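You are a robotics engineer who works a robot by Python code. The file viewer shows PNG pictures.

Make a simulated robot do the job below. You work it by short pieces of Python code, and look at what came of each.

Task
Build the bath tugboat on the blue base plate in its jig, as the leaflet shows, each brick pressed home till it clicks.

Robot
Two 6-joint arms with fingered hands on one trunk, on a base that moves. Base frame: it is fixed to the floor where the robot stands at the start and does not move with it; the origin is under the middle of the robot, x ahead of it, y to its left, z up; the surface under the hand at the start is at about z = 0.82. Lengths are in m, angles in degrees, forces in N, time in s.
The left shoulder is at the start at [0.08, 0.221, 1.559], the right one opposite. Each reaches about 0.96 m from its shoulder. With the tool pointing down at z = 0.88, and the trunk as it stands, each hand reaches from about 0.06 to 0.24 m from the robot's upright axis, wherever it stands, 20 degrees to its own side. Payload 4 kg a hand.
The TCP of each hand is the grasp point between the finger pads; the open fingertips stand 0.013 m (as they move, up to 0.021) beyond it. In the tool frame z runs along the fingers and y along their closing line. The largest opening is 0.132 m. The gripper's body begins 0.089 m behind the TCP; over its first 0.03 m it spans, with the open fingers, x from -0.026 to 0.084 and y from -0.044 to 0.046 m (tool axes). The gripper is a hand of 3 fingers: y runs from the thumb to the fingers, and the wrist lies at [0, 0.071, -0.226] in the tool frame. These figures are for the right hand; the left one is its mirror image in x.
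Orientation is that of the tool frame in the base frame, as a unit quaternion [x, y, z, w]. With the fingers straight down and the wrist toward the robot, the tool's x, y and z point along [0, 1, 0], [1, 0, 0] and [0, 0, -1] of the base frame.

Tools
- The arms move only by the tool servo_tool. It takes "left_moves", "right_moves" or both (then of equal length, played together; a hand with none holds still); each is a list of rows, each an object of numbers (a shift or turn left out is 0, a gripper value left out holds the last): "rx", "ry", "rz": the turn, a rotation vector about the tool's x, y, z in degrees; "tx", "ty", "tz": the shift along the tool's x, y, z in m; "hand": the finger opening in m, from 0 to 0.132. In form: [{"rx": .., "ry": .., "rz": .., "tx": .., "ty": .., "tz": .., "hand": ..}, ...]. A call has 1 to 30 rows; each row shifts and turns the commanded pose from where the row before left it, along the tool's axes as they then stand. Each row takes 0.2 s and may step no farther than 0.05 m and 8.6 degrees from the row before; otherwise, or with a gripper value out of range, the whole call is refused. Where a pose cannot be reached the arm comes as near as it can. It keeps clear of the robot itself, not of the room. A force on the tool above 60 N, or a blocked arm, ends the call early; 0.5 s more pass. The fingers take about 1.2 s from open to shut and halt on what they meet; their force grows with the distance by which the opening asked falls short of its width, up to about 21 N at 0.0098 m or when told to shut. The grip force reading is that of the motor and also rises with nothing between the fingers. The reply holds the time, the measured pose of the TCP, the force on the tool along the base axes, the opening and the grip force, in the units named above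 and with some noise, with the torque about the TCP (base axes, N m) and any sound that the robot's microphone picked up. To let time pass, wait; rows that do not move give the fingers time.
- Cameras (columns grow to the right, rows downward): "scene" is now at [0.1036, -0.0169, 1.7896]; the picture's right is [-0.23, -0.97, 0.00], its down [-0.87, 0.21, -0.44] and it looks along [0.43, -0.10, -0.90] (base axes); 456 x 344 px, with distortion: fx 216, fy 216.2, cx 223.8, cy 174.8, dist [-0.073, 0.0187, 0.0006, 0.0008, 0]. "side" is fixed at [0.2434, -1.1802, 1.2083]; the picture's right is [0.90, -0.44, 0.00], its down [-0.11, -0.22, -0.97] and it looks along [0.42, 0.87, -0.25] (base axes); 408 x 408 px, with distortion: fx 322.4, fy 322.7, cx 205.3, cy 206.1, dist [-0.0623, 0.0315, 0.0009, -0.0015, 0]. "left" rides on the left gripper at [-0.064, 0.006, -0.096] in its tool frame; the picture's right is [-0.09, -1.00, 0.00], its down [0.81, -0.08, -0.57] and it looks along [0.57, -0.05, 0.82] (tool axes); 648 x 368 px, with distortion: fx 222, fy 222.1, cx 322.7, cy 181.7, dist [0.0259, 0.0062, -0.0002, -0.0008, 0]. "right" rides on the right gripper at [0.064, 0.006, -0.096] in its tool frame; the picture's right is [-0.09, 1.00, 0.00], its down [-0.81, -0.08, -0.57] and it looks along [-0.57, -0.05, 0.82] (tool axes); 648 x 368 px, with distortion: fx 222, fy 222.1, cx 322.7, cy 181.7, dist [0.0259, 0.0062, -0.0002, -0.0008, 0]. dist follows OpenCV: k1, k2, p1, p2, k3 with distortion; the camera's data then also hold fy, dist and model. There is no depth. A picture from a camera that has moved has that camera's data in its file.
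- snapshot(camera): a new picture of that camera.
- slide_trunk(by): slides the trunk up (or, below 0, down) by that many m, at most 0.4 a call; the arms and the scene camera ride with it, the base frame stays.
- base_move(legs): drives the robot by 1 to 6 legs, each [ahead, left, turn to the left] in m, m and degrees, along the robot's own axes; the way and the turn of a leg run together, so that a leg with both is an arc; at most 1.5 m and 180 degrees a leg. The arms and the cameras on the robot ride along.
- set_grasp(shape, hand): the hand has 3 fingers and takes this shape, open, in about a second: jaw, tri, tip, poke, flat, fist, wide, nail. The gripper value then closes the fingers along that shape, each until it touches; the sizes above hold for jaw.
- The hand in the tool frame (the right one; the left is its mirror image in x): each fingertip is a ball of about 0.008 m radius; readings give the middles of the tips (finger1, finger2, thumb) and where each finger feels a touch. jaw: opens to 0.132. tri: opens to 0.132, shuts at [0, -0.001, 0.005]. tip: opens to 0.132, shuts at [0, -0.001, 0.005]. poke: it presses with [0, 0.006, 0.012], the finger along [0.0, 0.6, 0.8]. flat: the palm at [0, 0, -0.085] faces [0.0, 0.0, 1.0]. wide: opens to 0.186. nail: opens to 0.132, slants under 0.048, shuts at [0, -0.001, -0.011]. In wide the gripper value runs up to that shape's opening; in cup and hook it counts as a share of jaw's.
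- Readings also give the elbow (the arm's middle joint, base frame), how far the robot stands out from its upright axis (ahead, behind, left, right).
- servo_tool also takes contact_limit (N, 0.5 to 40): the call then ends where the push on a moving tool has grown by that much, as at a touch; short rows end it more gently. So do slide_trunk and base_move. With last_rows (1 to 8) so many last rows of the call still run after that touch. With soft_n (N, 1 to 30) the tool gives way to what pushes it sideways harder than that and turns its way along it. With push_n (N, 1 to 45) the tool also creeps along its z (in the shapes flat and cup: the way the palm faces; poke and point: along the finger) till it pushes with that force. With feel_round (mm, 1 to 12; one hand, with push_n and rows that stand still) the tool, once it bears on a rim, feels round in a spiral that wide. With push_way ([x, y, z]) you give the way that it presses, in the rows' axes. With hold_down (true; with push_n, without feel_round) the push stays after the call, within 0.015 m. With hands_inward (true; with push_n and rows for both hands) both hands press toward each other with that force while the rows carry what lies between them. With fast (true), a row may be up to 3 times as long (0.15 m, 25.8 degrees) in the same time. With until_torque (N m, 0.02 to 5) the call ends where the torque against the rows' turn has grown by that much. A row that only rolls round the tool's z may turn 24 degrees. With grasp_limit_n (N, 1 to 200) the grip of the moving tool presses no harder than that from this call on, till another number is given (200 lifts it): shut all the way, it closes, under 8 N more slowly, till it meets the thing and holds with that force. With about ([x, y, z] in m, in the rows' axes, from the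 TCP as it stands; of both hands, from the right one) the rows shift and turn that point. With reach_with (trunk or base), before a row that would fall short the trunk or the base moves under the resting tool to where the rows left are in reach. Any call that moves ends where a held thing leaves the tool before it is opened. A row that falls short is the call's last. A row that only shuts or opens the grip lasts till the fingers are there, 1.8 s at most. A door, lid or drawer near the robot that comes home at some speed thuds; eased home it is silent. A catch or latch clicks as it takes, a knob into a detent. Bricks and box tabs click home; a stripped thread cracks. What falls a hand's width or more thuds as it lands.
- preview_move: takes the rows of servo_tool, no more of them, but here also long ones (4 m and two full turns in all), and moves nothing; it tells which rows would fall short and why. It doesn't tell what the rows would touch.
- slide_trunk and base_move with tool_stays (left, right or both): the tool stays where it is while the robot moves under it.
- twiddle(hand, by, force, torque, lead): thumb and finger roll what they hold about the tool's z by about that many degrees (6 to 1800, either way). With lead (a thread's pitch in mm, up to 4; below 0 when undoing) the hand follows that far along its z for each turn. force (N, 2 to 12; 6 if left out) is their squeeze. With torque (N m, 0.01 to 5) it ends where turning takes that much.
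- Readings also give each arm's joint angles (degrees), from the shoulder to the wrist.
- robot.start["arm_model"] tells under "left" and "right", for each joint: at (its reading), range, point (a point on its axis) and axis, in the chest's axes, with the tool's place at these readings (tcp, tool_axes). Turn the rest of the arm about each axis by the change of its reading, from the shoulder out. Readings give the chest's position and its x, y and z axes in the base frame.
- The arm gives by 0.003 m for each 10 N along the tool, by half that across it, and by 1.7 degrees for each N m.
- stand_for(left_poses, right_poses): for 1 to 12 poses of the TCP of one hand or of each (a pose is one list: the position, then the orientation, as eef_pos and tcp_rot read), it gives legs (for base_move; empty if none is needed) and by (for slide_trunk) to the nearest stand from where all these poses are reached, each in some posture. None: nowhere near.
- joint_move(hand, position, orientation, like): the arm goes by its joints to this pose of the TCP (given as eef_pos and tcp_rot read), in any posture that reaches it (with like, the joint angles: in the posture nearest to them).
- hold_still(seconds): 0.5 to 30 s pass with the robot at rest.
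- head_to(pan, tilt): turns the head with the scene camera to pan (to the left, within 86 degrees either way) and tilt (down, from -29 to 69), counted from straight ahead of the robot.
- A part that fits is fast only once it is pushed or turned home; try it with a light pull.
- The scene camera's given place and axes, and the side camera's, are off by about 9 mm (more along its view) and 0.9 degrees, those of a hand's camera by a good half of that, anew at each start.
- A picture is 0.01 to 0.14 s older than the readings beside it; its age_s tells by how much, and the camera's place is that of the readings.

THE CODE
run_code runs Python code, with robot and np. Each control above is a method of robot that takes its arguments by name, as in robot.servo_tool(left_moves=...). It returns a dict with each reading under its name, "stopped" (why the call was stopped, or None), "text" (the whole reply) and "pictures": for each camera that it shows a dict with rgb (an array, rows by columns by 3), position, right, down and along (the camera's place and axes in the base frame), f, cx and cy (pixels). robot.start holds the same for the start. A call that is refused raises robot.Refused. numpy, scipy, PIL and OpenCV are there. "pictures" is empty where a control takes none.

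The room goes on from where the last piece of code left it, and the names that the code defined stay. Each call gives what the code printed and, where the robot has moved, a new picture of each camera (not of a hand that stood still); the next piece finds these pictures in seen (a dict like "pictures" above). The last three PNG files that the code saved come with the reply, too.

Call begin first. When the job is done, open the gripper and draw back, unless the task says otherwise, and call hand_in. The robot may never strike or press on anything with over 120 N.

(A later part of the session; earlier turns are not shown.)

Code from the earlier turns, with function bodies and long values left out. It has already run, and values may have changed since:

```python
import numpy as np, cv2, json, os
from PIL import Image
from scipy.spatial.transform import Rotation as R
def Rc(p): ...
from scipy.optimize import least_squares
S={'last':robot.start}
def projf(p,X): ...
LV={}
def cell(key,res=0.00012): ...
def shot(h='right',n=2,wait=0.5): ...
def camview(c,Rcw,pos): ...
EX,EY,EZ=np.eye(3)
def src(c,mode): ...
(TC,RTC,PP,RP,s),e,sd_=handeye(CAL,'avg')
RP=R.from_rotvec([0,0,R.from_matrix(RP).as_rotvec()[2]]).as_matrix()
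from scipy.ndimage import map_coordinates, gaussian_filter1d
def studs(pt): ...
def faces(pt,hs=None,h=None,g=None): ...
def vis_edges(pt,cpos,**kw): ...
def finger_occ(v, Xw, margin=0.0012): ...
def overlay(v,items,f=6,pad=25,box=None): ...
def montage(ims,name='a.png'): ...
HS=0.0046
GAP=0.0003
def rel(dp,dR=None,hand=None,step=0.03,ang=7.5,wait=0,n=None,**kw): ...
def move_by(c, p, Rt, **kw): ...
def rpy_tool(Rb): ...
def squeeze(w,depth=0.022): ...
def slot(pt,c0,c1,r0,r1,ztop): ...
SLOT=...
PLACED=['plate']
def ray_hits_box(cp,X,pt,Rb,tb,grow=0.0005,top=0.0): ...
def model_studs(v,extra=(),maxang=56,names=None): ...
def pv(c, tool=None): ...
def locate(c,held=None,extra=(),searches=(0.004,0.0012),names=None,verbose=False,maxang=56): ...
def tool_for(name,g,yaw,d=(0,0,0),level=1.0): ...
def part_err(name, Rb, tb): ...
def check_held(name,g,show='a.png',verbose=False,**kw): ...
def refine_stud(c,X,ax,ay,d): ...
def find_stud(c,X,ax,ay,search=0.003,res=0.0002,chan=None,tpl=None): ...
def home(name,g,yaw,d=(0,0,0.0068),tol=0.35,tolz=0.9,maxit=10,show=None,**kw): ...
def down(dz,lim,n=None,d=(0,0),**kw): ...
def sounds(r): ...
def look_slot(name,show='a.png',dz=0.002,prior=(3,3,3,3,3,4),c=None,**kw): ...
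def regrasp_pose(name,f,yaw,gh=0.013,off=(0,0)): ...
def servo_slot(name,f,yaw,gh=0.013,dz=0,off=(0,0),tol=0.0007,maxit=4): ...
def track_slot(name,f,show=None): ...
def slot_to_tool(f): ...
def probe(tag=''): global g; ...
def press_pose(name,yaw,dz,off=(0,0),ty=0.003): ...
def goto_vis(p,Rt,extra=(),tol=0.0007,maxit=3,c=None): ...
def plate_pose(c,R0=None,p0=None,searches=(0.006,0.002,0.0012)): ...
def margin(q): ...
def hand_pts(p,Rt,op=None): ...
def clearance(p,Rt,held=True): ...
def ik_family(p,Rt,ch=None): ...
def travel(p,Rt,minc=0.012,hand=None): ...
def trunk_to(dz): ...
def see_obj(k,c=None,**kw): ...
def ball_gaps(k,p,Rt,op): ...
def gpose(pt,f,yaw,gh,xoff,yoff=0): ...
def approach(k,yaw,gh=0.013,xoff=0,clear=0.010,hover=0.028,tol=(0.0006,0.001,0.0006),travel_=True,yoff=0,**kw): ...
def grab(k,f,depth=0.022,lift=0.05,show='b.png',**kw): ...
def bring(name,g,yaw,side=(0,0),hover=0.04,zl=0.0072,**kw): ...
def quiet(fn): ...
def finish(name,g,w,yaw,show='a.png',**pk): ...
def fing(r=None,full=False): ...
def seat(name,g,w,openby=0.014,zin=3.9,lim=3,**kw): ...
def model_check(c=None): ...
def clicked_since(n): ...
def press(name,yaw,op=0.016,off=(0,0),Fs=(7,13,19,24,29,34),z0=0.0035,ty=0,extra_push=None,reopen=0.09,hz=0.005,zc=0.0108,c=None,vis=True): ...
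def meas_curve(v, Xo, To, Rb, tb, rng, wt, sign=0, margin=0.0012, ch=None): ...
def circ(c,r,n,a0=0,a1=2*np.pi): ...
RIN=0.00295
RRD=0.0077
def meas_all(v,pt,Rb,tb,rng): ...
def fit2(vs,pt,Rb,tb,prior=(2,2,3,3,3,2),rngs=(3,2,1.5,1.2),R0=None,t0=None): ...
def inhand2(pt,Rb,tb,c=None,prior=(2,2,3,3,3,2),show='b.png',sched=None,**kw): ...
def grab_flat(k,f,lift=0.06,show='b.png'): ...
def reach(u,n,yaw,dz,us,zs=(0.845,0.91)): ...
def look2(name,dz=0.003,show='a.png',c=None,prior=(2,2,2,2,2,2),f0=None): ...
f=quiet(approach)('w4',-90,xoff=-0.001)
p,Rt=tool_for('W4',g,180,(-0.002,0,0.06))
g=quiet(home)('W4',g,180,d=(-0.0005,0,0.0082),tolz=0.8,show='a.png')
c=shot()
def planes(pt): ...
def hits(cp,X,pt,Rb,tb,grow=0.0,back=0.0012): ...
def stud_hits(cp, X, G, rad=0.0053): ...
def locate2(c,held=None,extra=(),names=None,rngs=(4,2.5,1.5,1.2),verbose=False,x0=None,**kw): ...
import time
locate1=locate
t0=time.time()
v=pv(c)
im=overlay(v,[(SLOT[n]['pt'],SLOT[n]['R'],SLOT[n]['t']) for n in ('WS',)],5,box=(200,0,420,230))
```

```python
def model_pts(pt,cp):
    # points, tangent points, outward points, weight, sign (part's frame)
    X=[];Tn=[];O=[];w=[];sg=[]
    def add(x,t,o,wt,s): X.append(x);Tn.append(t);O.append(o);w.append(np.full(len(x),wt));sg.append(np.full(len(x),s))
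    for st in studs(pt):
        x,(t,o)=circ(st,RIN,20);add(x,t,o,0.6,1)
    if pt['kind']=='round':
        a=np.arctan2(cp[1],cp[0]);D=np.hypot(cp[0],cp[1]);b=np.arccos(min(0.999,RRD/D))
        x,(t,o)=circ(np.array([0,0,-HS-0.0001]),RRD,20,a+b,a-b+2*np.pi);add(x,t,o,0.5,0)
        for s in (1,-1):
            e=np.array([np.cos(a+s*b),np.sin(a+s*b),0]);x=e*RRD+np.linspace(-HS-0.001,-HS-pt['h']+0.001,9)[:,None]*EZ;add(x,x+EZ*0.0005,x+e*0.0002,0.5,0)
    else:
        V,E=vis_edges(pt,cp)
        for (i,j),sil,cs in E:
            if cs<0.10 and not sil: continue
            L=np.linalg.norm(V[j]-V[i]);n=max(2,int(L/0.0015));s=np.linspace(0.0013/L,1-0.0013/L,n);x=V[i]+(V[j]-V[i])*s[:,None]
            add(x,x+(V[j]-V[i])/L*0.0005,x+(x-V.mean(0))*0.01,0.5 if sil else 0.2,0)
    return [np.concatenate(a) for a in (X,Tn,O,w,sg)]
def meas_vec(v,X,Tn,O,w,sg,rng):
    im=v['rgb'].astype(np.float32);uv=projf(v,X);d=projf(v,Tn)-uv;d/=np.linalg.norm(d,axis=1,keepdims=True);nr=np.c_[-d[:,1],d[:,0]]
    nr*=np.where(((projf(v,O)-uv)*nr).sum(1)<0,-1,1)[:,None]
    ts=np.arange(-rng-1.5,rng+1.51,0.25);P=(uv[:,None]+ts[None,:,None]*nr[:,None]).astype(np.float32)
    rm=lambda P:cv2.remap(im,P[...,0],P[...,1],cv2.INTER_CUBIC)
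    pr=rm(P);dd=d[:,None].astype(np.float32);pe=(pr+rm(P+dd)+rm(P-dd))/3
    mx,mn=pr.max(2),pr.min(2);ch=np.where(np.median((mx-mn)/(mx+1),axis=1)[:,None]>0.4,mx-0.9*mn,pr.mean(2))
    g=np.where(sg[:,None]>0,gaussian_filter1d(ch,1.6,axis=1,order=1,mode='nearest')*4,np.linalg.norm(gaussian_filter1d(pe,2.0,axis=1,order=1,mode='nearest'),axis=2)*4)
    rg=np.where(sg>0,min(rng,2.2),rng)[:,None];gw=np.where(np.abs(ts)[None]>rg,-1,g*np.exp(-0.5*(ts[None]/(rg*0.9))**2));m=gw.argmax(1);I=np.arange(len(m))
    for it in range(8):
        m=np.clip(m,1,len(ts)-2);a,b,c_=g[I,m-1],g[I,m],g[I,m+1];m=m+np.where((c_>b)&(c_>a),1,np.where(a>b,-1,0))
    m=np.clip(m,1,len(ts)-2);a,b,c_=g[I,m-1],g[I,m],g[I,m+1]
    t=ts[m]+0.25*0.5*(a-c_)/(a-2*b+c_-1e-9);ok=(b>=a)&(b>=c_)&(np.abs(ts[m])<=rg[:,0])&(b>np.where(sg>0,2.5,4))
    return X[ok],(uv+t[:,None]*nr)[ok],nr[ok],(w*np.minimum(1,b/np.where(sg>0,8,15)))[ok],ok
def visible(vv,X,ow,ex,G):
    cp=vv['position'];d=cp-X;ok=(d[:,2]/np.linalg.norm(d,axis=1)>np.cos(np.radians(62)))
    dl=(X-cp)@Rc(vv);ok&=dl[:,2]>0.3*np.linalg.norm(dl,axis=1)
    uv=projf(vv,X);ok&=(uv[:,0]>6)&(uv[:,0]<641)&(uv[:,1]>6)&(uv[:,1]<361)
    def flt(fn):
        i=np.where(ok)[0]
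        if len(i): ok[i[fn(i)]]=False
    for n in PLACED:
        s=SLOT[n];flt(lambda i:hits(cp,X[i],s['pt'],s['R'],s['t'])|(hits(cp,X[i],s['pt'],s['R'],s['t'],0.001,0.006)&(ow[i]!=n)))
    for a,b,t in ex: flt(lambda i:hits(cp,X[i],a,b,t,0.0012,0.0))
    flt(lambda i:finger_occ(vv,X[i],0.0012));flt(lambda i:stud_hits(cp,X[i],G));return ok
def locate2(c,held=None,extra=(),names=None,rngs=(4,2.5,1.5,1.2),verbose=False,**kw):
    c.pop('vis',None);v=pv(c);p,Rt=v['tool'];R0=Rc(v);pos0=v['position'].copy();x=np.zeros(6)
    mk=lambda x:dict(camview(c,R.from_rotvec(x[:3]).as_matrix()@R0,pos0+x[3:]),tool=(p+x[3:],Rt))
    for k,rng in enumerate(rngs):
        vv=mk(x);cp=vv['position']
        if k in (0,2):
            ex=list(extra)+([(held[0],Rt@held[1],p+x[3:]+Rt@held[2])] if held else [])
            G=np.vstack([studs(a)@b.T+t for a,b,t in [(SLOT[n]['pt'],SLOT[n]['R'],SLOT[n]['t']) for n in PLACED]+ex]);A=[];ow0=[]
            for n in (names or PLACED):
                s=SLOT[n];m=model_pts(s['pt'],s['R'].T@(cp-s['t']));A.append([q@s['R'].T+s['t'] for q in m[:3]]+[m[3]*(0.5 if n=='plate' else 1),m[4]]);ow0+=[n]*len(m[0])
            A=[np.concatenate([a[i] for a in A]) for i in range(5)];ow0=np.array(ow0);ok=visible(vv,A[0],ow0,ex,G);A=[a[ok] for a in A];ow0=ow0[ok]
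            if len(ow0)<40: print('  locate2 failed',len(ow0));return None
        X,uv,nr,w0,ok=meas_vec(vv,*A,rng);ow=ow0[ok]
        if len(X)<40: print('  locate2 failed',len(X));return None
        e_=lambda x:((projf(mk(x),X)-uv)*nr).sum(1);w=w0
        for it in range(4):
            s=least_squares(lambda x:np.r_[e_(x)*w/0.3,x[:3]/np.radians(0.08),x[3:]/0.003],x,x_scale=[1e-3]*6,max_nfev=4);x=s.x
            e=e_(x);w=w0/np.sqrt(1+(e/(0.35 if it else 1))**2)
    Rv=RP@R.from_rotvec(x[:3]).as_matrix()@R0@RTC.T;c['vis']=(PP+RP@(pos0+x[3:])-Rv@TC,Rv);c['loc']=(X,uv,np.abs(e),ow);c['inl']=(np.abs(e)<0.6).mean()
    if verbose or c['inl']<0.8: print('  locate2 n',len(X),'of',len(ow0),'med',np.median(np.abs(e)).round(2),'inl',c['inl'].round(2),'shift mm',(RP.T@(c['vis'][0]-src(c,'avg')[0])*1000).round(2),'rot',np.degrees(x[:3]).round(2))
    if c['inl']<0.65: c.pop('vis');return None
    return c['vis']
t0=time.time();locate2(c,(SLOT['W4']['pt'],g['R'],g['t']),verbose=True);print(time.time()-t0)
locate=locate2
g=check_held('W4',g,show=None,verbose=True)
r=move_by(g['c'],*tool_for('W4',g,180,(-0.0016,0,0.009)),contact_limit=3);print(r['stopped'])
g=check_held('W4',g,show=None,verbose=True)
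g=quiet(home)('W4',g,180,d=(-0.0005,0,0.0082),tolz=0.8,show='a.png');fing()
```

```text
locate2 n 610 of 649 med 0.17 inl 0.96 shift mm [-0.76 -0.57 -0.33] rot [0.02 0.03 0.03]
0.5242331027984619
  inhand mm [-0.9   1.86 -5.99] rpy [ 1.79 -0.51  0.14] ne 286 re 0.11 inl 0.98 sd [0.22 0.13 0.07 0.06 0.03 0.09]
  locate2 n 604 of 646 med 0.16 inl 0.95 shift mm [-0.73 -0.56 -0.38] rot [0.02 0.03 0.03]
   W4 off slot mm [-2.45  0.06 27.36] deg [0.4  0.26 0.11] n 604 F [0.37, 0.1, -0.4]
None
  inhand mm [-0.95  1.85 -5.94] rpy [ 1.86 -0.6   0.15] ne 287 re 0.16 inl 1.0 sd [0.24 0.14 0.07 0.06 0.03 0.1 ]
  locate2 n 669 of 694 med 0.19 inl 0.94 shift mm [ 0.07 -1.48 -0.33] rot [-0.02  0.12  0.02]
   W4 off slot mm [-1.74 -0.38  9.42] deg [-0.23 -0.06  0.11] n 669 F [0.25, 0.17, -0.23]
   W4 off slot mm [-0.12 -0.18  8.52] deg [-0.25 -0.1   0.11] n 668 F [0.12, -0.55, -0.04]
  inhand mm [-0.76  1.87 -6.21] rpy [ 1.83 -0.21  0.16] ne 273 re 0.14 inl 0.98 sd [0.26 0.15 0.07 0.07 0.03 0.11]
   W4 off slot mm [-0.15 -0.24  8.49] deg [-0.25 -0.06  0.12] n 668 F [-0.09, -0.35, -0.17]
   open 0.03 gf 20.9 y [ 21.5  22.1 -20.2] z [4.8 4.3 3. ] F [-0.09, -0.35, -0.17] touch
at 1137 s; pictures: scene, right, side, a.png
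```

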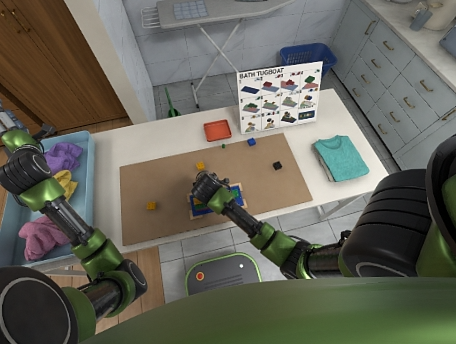

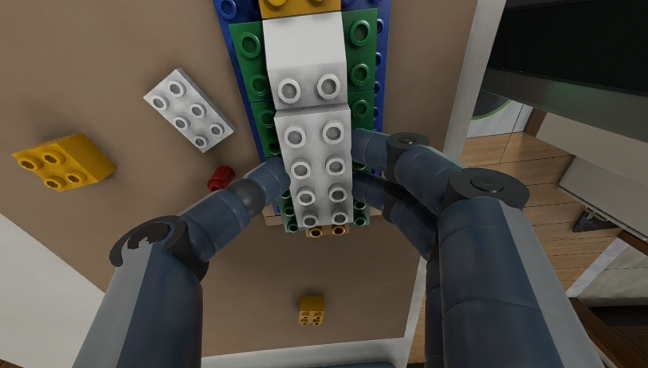

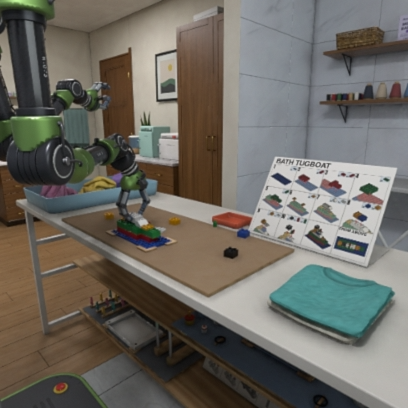

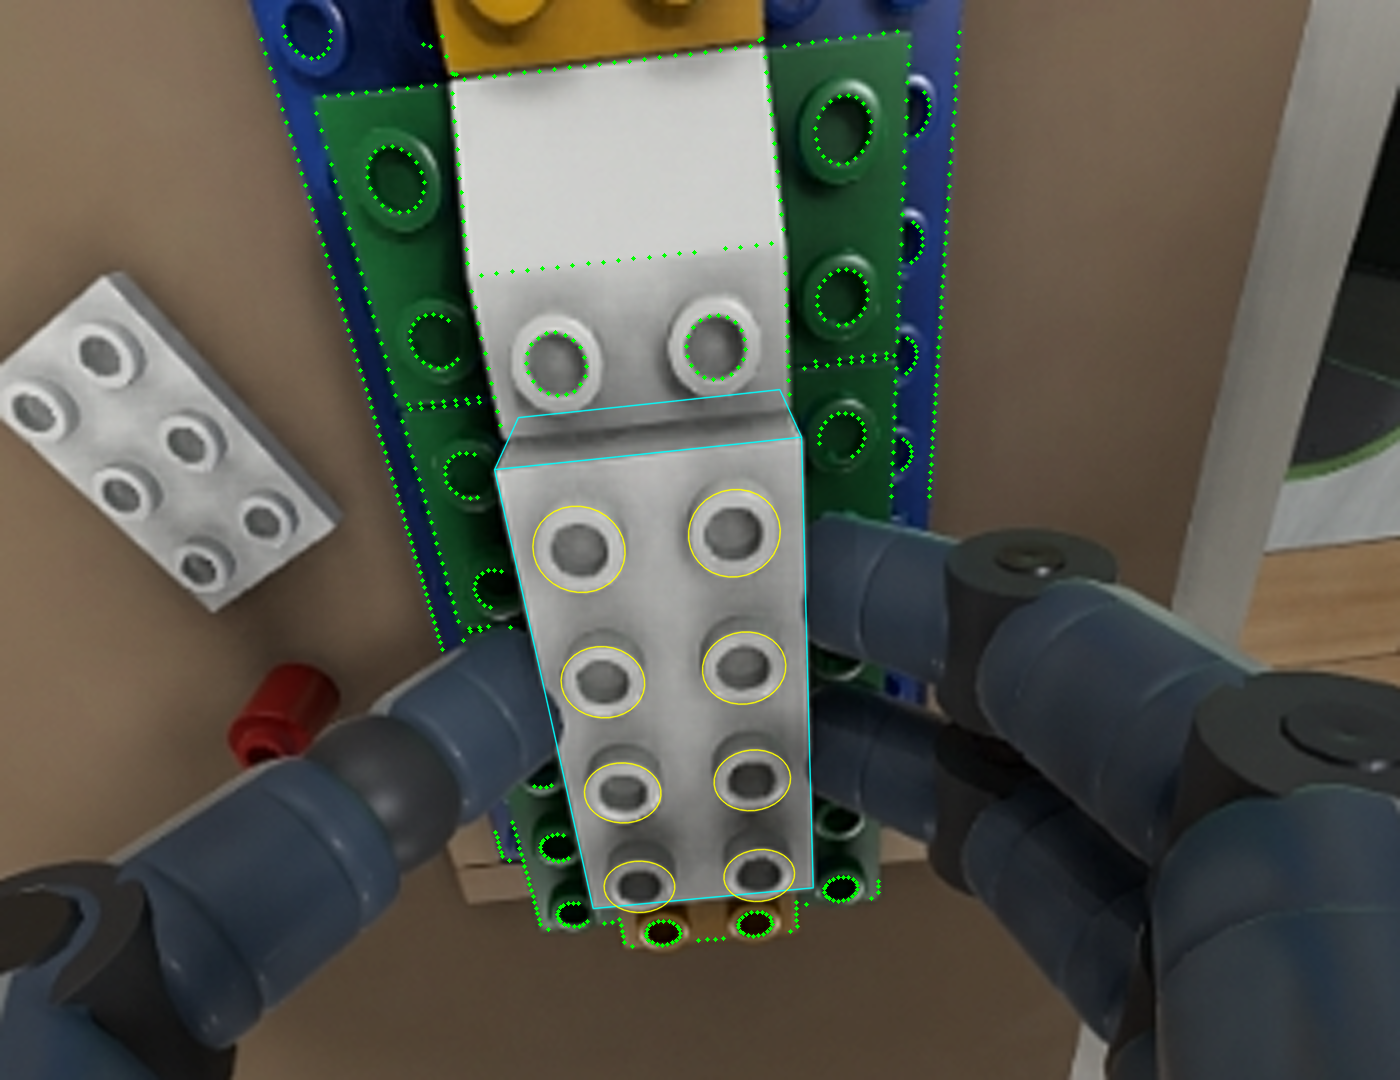

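```python
g,f=finish('W4',g,0.032,180,op=0.004,zc=0.012)
```

```text
down 0.0059863041787792965 F [-0.3, -1.0, 1.5] z 0.8992 stop
  inhand mm [-0.47  1.94 -6.33] rpy [ 2.15 -1.95  0.17] ne 280 re 0.15 inl 0.94 sd [0.27 0.16 0.08 0.07 0.03 0.12]
   W4 off slot mm [-0.86  0.86  5.46] deg [0.12 1.8  0.02] n 650 F [0.02, 0.22, 1.41]
   open 0.03 gf 21.3 y [ 21.5  22.1 -20.2] z [4.8 4.3 3. ] F [0.02, 0.22, 1.41] touch
  inhand mm [-0.7   1.88 -6.23] rpy [ 1.92 -0.65 -0.01] ne 271 re 0.16 inl 0.97 sd [0.26 0.17 0.08 0.08 0.03 0.12]
   W4 off slot mm [0.66 0.23 6.  ] deg [ 0.01 -1.05 -0.21] n 692 F [0.15, 0.75, -0.18]
  inhand mm [-0.71  1.87 -6.25] rpy [ 1.82 -0.27  0.16] ne 270 re 0.16 inl 0.98 sd [0.26 0.16 0.07 0.08 0.03 0.12]
   W4 off slot mm [ 0.59 -0.06  6.32] deg [ 0.08 -0.55  0.16] n 689 F [-0.12, -0.05, -0.27]
  inhand mm [-0.78  1.88 -6.2 ] rpy [1.8  0.04 0.22] ne 273 re 0.15 inl 0.96 sd [0.26 0.16 0.07 0.08 0.03 0.12]
   W4 off slot mm [-0.28 -0.41  5.75] deg [-0.37 -0.32  0.07] n 669 F [0.01, -0.73, -0.03]
  inhand mm [-0.77  1.86 -6.16] rpy [ 1.91 -0.36  0.16] ne 274 re 0.14 inl 0.97 sd [0.26 0.15 0.07 0.07 0.03 0.12]
   W4 off slot mm [-0.26  1.06  6.89] deg [ 0.24  0.47 -0.37] n 650 F [0.09, 0.23, -0.12]
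  inhand mm [-0.76  1.86 -6.18] rpy [ 1.88 -0.33  0.15] ne 273 re 0.15 inl 0.97 sd [0.25 0.16 0.07 0.07 0.03 0.12]
   W4 off slot mm [ 0.05 -0.55  6.32] deg [ 0.06 -0.15  0.14] n 685 F [-0.29, -0.23, 0.0]
  inhand mm [-0.75  1.84 -6.22] rpy [ 1.84 -0.27  0.15] ne 275 re 0.15 inl 0.96 sd [0.26 0.16 0.07 0.07 0.03 0.12]
   W4 off slot mm [ 0.03 -0.49  6.35] deg [ 0.03 -0.17  0.13] n 685 F [0.13, 0.5, -0.18]
  inhand mm [-0.81  1.08 -6.26] rpy [0.78 0.34 0.1 ] ne 275 re 0.15 inl 0.96 sd [0.25 0.16 0.07 0.08 0.03 0.12]
   W4 off slot mm [0.6  0.51 5.81] deg [-1.02 -0.78  0.2 ] n 672 F [0.12, -0.18, -0.14]
  inhand mm [-0.81  1.14 -6.28] rpy [0.78 0.53 0.16] ne 279 re 0.16 inl 0.96 sd [0.25 0.16 0.07 0.08 0.03 0.12]
   W4 off slot mm [ 0.1  -0.41  6.69] deg [-0.04 -0.25  0.11] n 667 F [0.2, 0.16, -0.22]
  inhand mm [-0.85  1.15 -6.24] rpy [0.86 0.69 0.19] ne 279 re 0.16 inl 0.95 sd [0.25 0.16 0.07 0.08 0.03 0.12]
   W4 off slot mm [-0.21  0.37  5.96] deg [ 0.01 -0.47  0.09] n 664 F [-0.01, -0.49, -0.12]
  inhand mm [-0.8   1.14 -6.3 ] rpy [0.81 0.67 0.17] ne 279 re 0.16 inl 0.96 sd [0.25 0.15 0.07 0.07 0.03 0.12]
   W4 off slot mm [ 0.05 -0.09  6.28] deg [0.01 0.04 0.12] n 663 F [0.31, -0.25, -0.2]
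  down 0.003783801244946055 F [-1.6, -0.5, 2.4] z 0.8985 free
  inhand mm [-0.81  1.17 -6.44] rpy [0.64 0.73 0.29] ne 278 re 0.16 inl 0.93 sd [0.25 0.15 0.07 0.08 0.03 0.12]
   W4 off slot mm [0.3  0.03 3.88] deg [-0.21 -0.02 -0.08] n 678 F [-1.11, 0.06, 0.99]
   open 0.0299 gf 21.2 y [ 22.2  22.1 -21.2] z [4.5 4.3 3.3] F [-1.11, 0.06, 0.99] touch
   W4 lies mm [ 0.1  -0.    3.61] deg [-0.41  0.18 -0.09] ns 8 ne 137 rs 0.08 nloc 775
  at [ 0.43 -0.12 -0.17] True
  push 7  z 2.5 F [0.69 0.48 3.89] open 0.006 gf 5.1 
  push 13  z -0.7 F [ 2.78  0.88 11.67] open 0.0061 gf 3.9 
  push 19  z -2.4 F [ 2.32 -0.89 18.57] open 0.0063 gf 5.3 
   SOUND 1165.5 heard click
  push 24 click z -4.9 F [ 2.68 -2.24 22.88] open 0.0066 gf 4.9 
   open 0.0062 gf 5.6 y [ 3.9  3.5 -7.7] z [2.2 1.8 2.3] F [2.2, 0.3, 10.2] touch
   W4 lies mm [ 0.82 -0.18  0.84] deg [-0.14 -0.78 -0.03] ns 8 ne 138 rs 0.15 nloc 1061
W4 clicked
at 1170 s; pictures: scene, right, side, a.png
```

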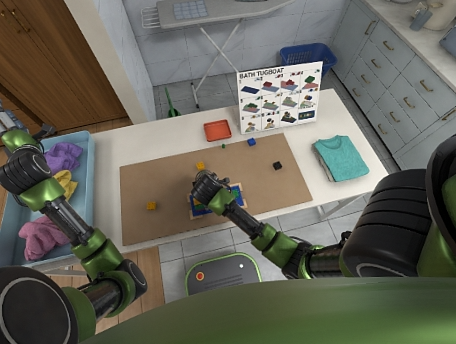

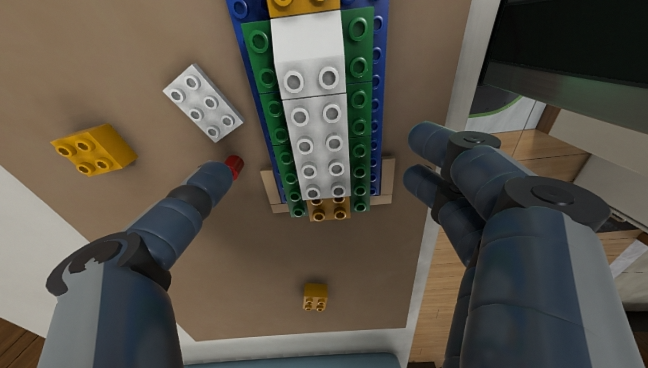

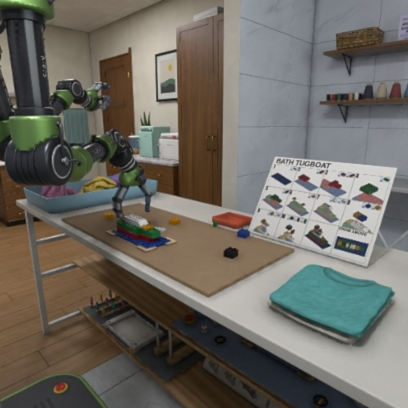

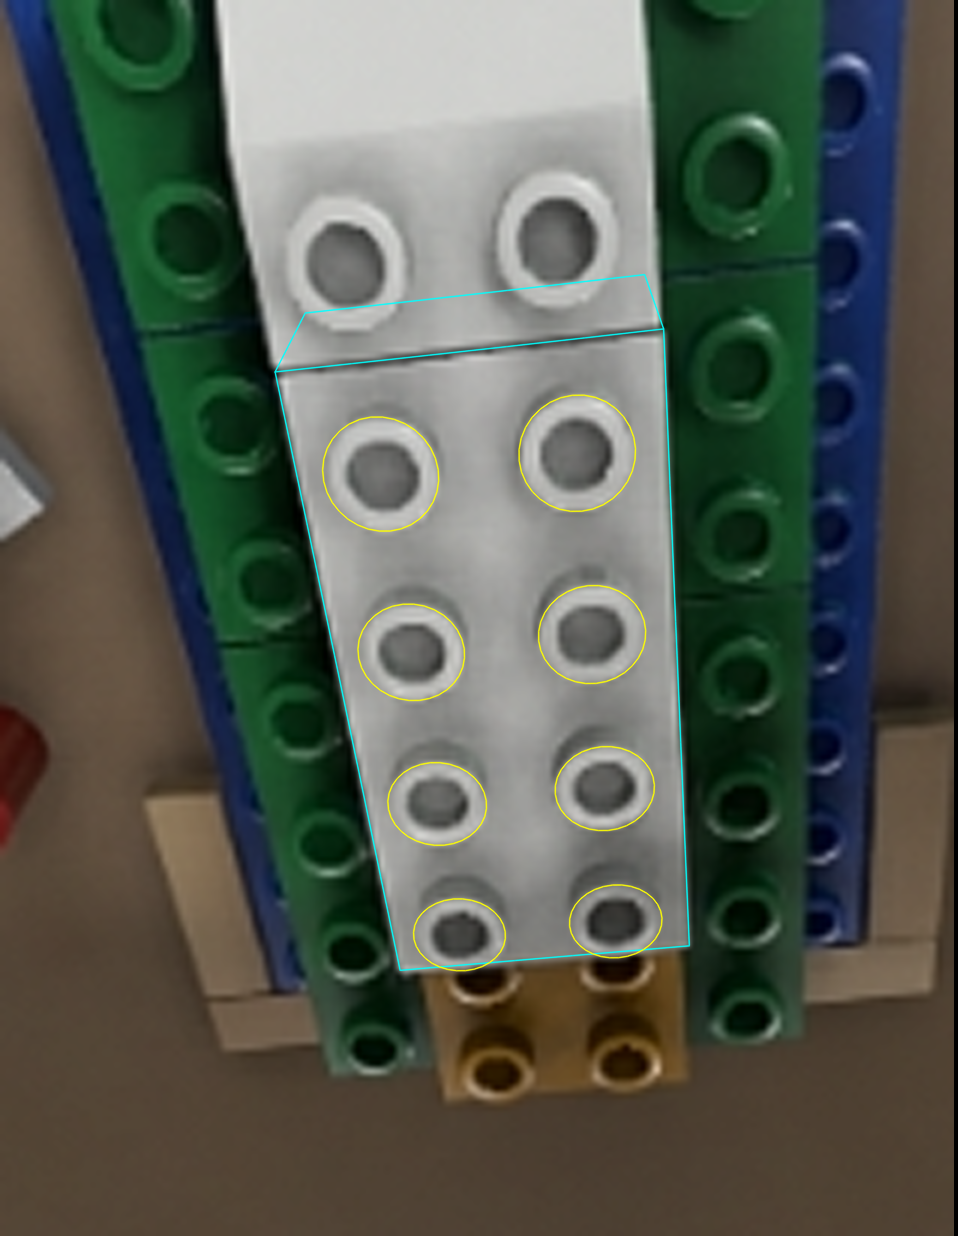

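```python
def fitvis(vs,pt,R0,t0,prior,others,rngs=(3,2,1.5,1.2),Rs=None,ts=None):
    # fit one part in the plate's frame; only points not hidden by the other parts are used
    global PLACED
    sig=np.array(prior,float);x=np.zeros(6) if Rs is None else np.r_[np.degrees(R.from_matrix(Rs@R0.T).as_rotvec()),(ts-t0)*1000]
    un=lambda x:(R.from_rotvec(np.radians(x[:3])).as_matrix()@R0,t0+x[3:]/1000)
    keep=PLACED;PLACED=list(others)
    try:
        for rng in rngs:
            Rb,tb=un(x);M=[]
            G=np.vstack([studs(SLOT[n]['pt'])@SLOT[n]['R'].T+SLOT[n]['t'] for n in others]+[studs(pt)@Rb.T+tb])
            for v in vs:
                m=model_pts(pt,Rb.T@(v['position']-tb));A=[q@Rb.T+tb for q in m[:3]]+m[3:]
                ok=visible(v,A[0],np.array(['']*len(A[0])),[],G)
                if ok.sum()<3: continue
                X,uv,nr,w,_=meas_vec(v,*[a[ok] for a in A],rng);M.append((v,(X-tb)@Rb,uv,nr,w))
            def f(x):
                Rb,tb=un(x);return np.concatenate([((projf(m[0],m[1]@Rb.T+tb)-m[2])*m[3]).sum(1) for m in M])
            w0=np.concatenate([m[4] for m in M]);w=w0
            for it in range(4):
                s=least_squares(lambda x:np.r_[f(x)*w,x/sig*0.3],x,x_scale=np.minimum(sig,1),max_nfev=5);x=s.x
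                w=w0/np.sqrt(1+(f(x)/(0.35 if it else 1.0))**2)
    finally: PLACED=keep
    Rb,tb=un(x);e=f(x)
    return dict(R=Rb,t=tb,ns=len(studs(pt)),ne=len(e),rs=0,re=np.median(np.abs(e)),inl=(np.abs(e)<0.6).mean(),sd=np.sqrt(np.diag(np.linalg.pinv(s.jac.T@s.jac)))*0.3,M=M)
def look3(name,dz=0.003,show='a.png',c=None,prior=(2,2,2,2,2,2),f0=None,**kw):
    s=SLOT[name];c=c or shot();R0,t0=(s['R'],s['t']+[0,0,dz]) if f0 is None else (f0['R'],f0['t']);oth=[n for n in PLACED if n!=name]
    if locate(c,extra=[(s['pt'],R0,t0)],names=oth) is None: raise Exception('no location')
    v=pv(c);f=fitvis([v],s['pt'],R0,t0,prior if s['pt']['kind']!='round' else (prior[0],prior[1],0.01)+tuple(prior[3:]),oth)
    d,rv=part_err(name,RP@f['R'],PP+RP@f['t']);f['err']=(d,rv);f['c']=c
    print('  ',name,'lies mm',d.round(2),'top',((f['t']-s['t'])*1000).round(2),'deg',rv.round(2),'ne',f['ne'],'inl',round(f['inl'],2),'sd',f['sd'].round(2),'nloc',len(c['loc'][0]))
    if show: montage([overlay(v,[(s['pt'],f['R'],f['t'])],6,45)],show)
    return f
c=f['c'];f=look3('W4',0,c=c,show=None);f=look3('WS',0,c=c,show=None);locate(c,verbose=True)
rel([0,0,-0.02],dR=R.from_euler('z',25,degrees=True).as_matrix());c=shot();f=look3('W4',0,c=c);f=look3('WS',0,c=c,show=None);locate(c,verbose=True);
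```

```text
W4 lies mm [ 0.36 -0.03  0.39] top [ 0.26 -0.11  0.39] deg [ 0.18 -0.24 -0.03] ne 275 inl 0.94 sd [0.34 0.25 0.08 0.11 0.03 0.21] nloc 1035
   WS lies mm [-0.06  0.13  0.42] top [0.04 0.05 0.42] deg [ 0.2   0.25 -0.01] ne 146 inl 0.97 sd [0.42 0.29 0.2  0.07 0.06 0.23] nloc 1168
  locate2 n 1339 of 1406 med 0.17 inl 0.96 shift mm [-0.66 -0.34 -0.15] rot [-0.03  0.02 -0.13]
   W4 lies mm [ 0.13 -0.03  0.14] top [ 0.14 -0.1   0.14] deg [ 0.18  0.03 -0.03] ne 291 inl 0.97 sd [0.19 0.34 0.11 0.1  0.08 0.28] nloc 1150
   WS lies mm [0.01 0.13 0.35] top [-0.04  0.02  0.35] deg [ 0.26 -0.13  0.09] ne 153 inl 0.99 sd [0.28 0.31 0.22 0.06 0.12 0.35] nloc 1269
  locate2 n 1469 of 1511 med 0.22 inl 0.93 shift mm [-0.01 -0.36 -0.55] rot [ 0.02  0.08 -0.13]
at 1172 s; pictures: scene, right, side, a.png
```

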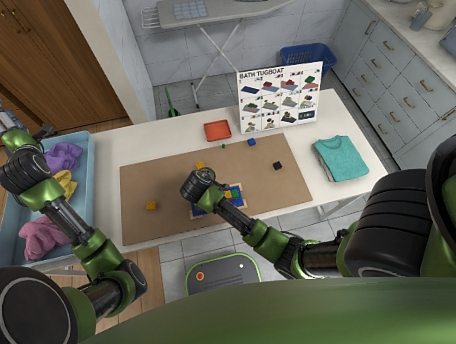

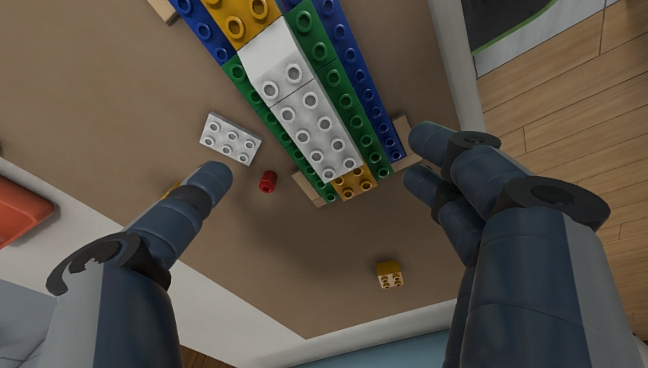

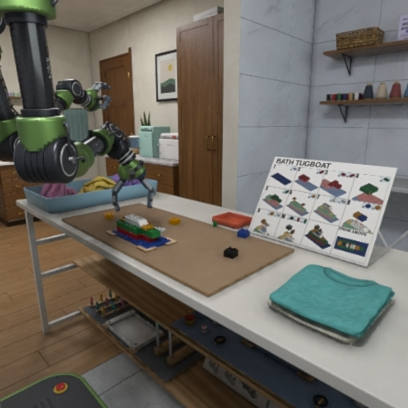

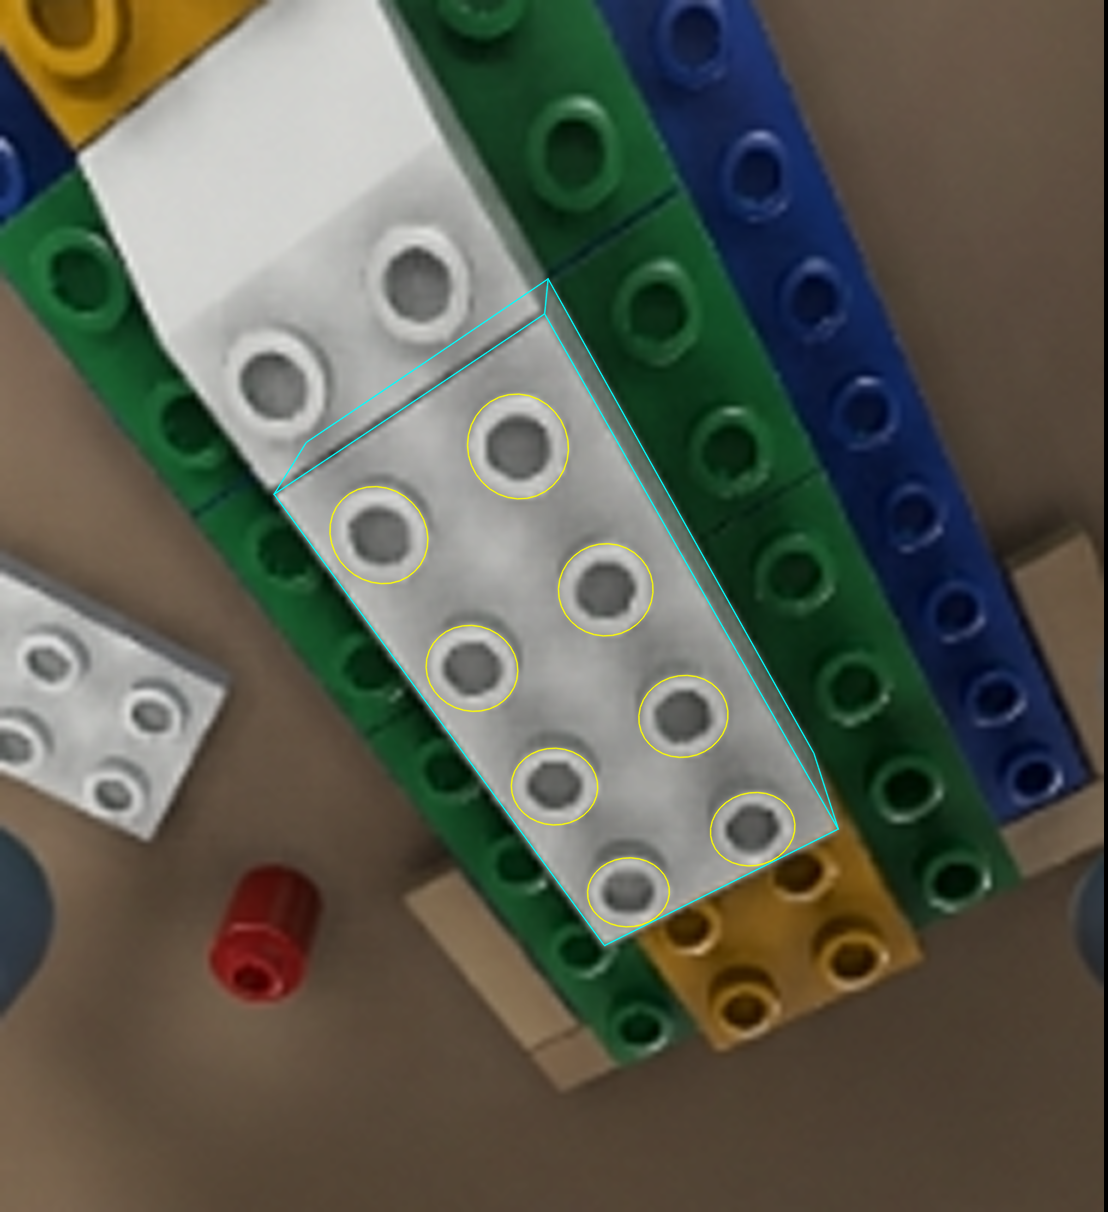

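```python
print(list(LV.keys()))
ks=[k for k in LV if isinstance(k,tuple)]
def cl(k): return cell(k,0.00013)
montage([cl((1,3)),cl((2,0))],'a.png');montage([cl((2,1)),cl((2,2))],'b.png');montage([cl((2,3))],'c.png')
```

```text
[(0, 1), (0, 2), (0, 3), (1, 3), (1, 2), (1, 1), (1, 0), (2, 0), (2, 1), (2, 2), (2, 3)]
at 1172 s; pictures: a.png, b.png, c.png
```

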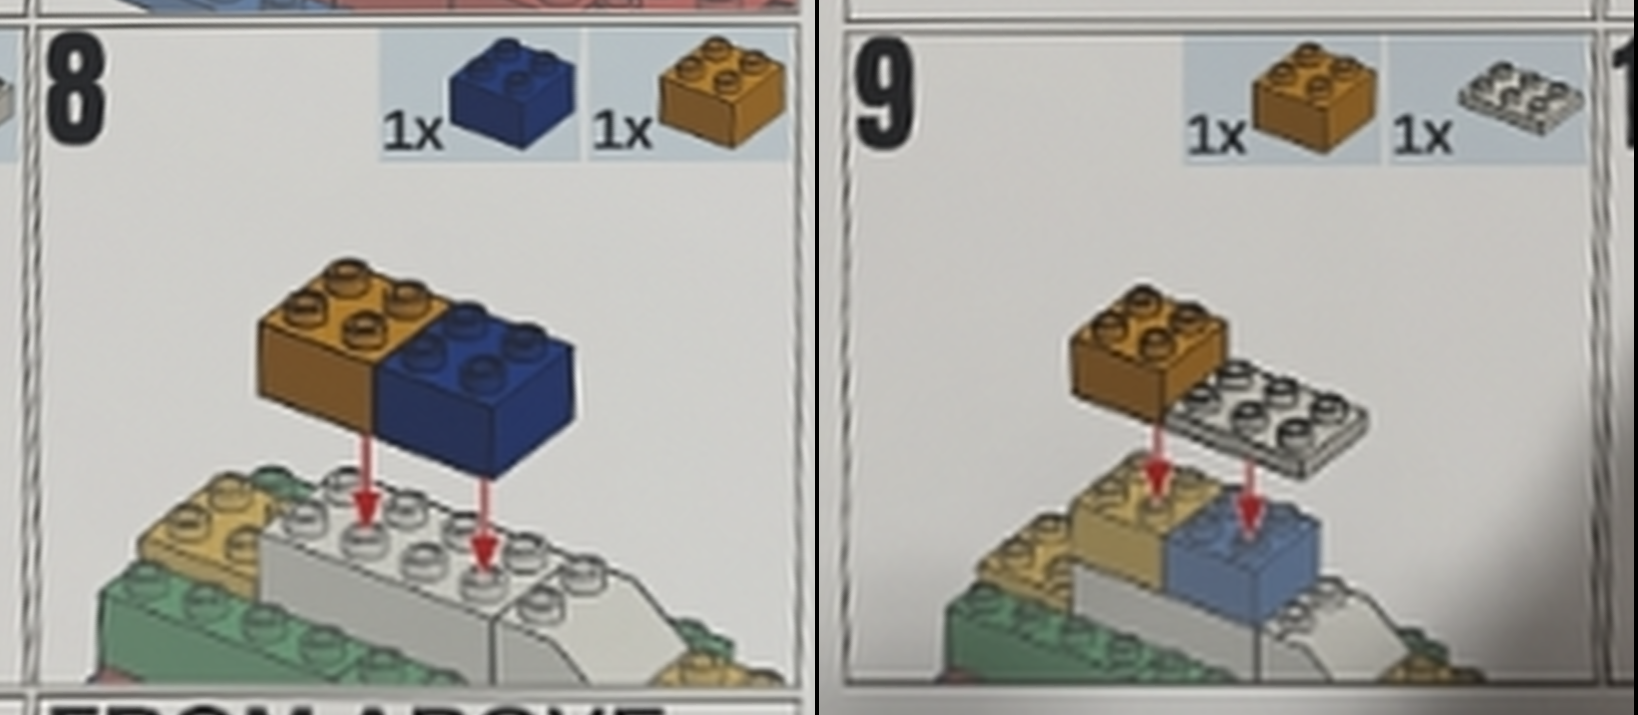

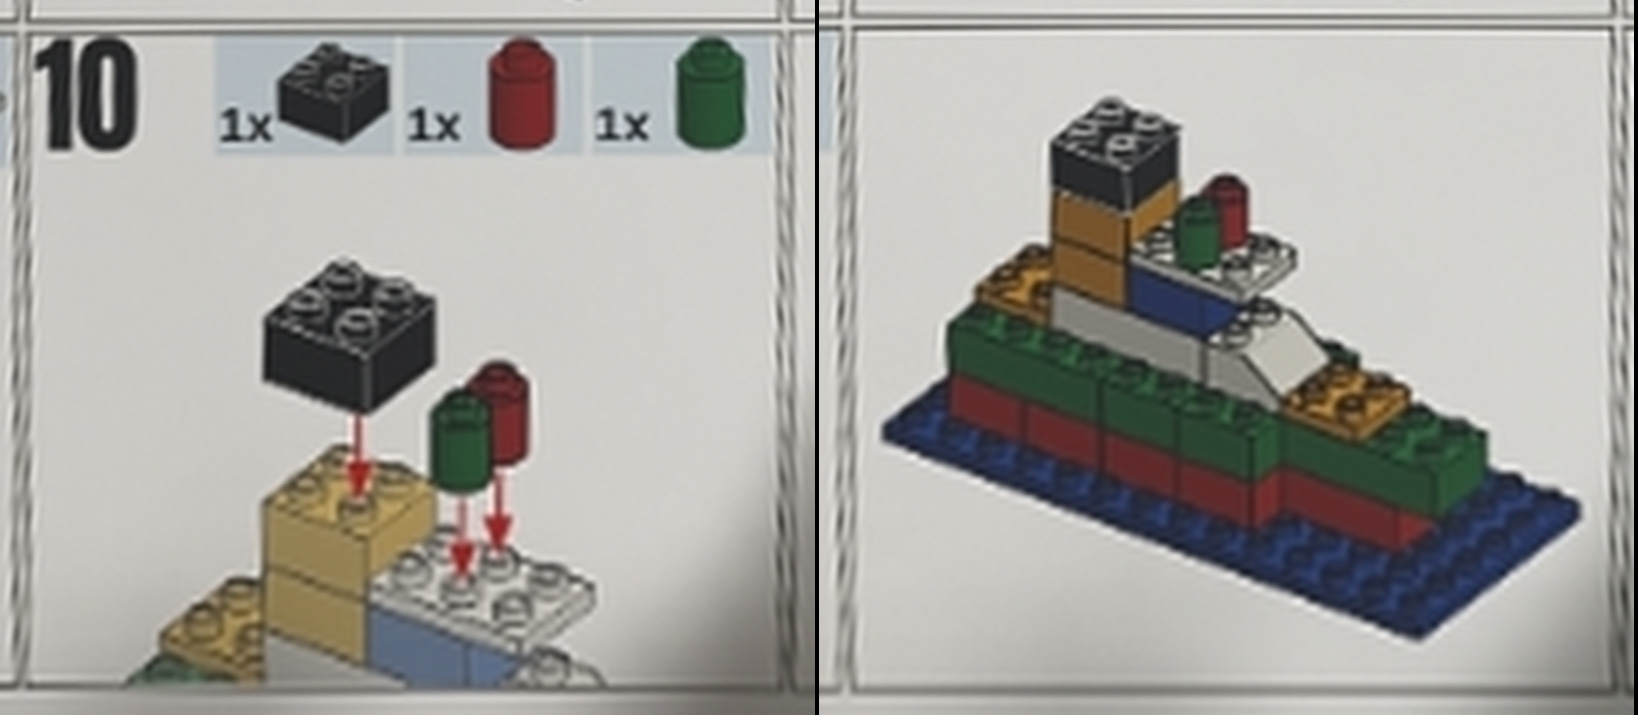

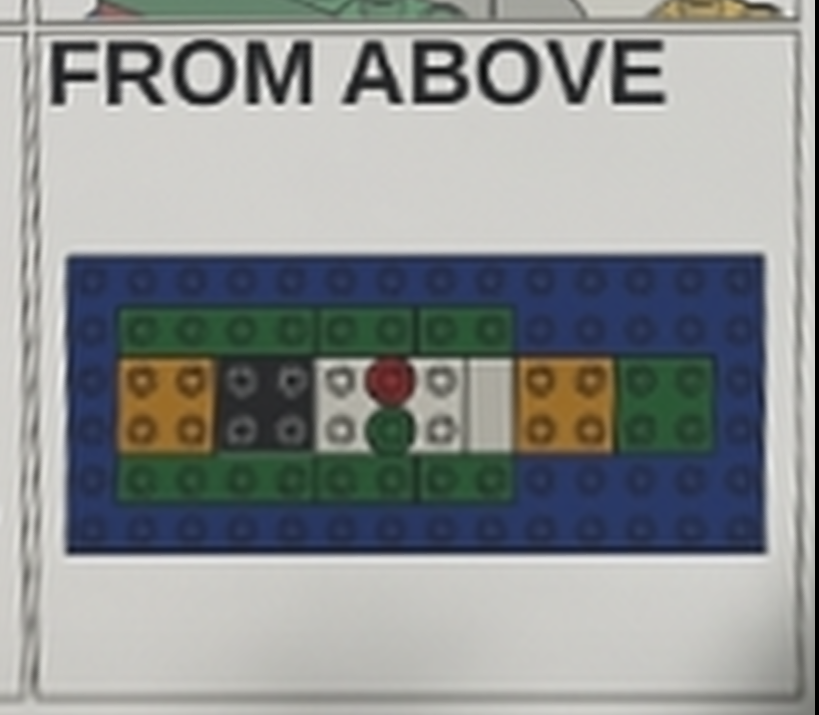

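```python
look_slot0=look_slot;look_slot=look3
check_held0=check_held
def check_held(name,g,show='a.png',verbose=False,**kw):
    pt=SLOT[name]['pt'];c=shot()
    if locate(c,(pt,g['R'],g['t']),verbose=verbose) is None: raise Exception('no location')
    v=pv(c);p_,R_=v['tool']
    f=fitvis([v],pt,R_@g['R'],p_+R_@g['t'],(2,2,3,3,3,2) if pt['kind']!='round' else (3,3,0.01,3,3,2),[n for n in PLACED if n!=name])
    g=dict(f,R=R_.T@f['R'],t=R_.T@(f['t']-p_),c=c);d,rv=part_err(name,RP@f['R'],PP+RP@f['t'])
    if pt['kind']=='round': rv=np.degrees(np.array([-f['R'][1,2],f['R'][0,2],0]))
    g['err']=(d,rv)
    print('  ',name,'off slot mm',d.round(2),'deg',rv.round(2),'| hand',(g['t']*1000).round(1),rpy_tool(g['R']).round(1),'ne',g['ne'],'inl',round(g['inl'],2),'F',S['last']['right_mean force'])
    if show:
        im=overlay(v,[(pt,f['R'],f['t'])],5,box=(200,20,440,250));Image.fromarray(im).save(show)
    return g
rel([0,0,-0.03])
f=quiet(approach)('y2',168,xoff=-0.0005);g=quiet(grab)('y2',f,show=None);rel([0,0,-0.06])
g=quiet(bring)('Y1',g,180,side=(0,0),zl=0.0075)
g=quiet(home)('Y1',g,180,d=(0,0,0.0065),show='a.png');fing()
```

```text
travel rows 12 clear 0.026 q [-56.7, 30.7, 0.0, 53.6, -38.8, -71.9, -103.1] err 0.0022
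  yaw 167.1 w 0.032 gaps {}
  err mm [-0.64 -0.48 29.3 ] deg [-0.15 -0.04 -0.01]
  see [0.038  0.4526 0.8561] ang -13.15 ns 4 ne 110 rs 0.11 re 0.23
  err mm [-0.09  0.4   0.01] deg [-0.21 -0.06 -0.  ]
  inhand mm [-0.76  1.91 -7.04] rpy [2.06 0.31 0.88] ne 162 re 0.16 inl 0.95 sd [0.33 0.24 0.22 0.13 0.05 0.19]
  inhand mm [-0.82  1.91 -6.95] rpy [2.13 0.35 0.86] ne 162 re 0.17 inl 0.93 sd [0.34 0.24 0.23 0.13 0.04 0.19]
   open 0.0315 gf 21.5 y [ 23.   22.  -19.9] z [3.6 5.2 2.8] F [-0.14, 0.09, 0.83] touch
  travel rows 10 clear 0.029 q [-38.5, -4.8, 0.0, 109.5, -23.2, -74.3, -141.1] err 0.0018
   Y1 off slot mm [-0.29 -0.35 27.91] deg [-0.46 -0.21 -0.04] | hand [-0.6  1.3 -7. ] [ 1.7 -0.1  1. ] ne 161 inl 0.91 F [-0.33, -0.08, -0.46]
   Y1 off slot mm [-0.06  0.71 28.22] deg [0.02 0.08 0.42] | hand [-0.6  1.3 -7. ] [ 1.6 -0.1  1.1] ne 164 inl 0.91 F [0.01, 0.13, -0.09]
   Y1 off slot mm [-0.71 -0.33  6.9 ] deg [-0.09  0.07 -0.07] | hand [-0.6  1.3 -6.9] [ 1.6 -0.2  1. ] ne 162 inl 0.94 F [0.06, -0.41, -0.08]
   Y1 off slot mm [-0.39  0.17  6.99] deg [0.09 0.18 0.23] | hand [-0.5  1.2 -6.9] [ 1.7 -1.   1.2] ne 159 inl 0.94 F [-0.11, -0.34, -0.07]
   Y1 off slot mm [-0.04  0.89  5.32] deg [0.12 0.1  0.21] | hand [-0.6  1.2 -6.8] [ 1.8 -0.9  1.2] ne 154 inl 0.95 F [0.05, -0.13, 0.36]
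   Y1 off slot mm [-0.06 -0.71  6.29] deg [0.04 0.11 0.16] | hand [-0.5  1.2 -6.9] [ 1.7 -1.   1.3] ne 159 inl 0.91 F [0.54, 0.2, 0.47]
   open 0.0308 gf 21.2 y [ 22.2  21.9 -21.6] z [4.7 3.8 2.7] F [0.54, 0.2, 0.47] touch
at 1207 s; pictures: scene, right, side, a.png
```

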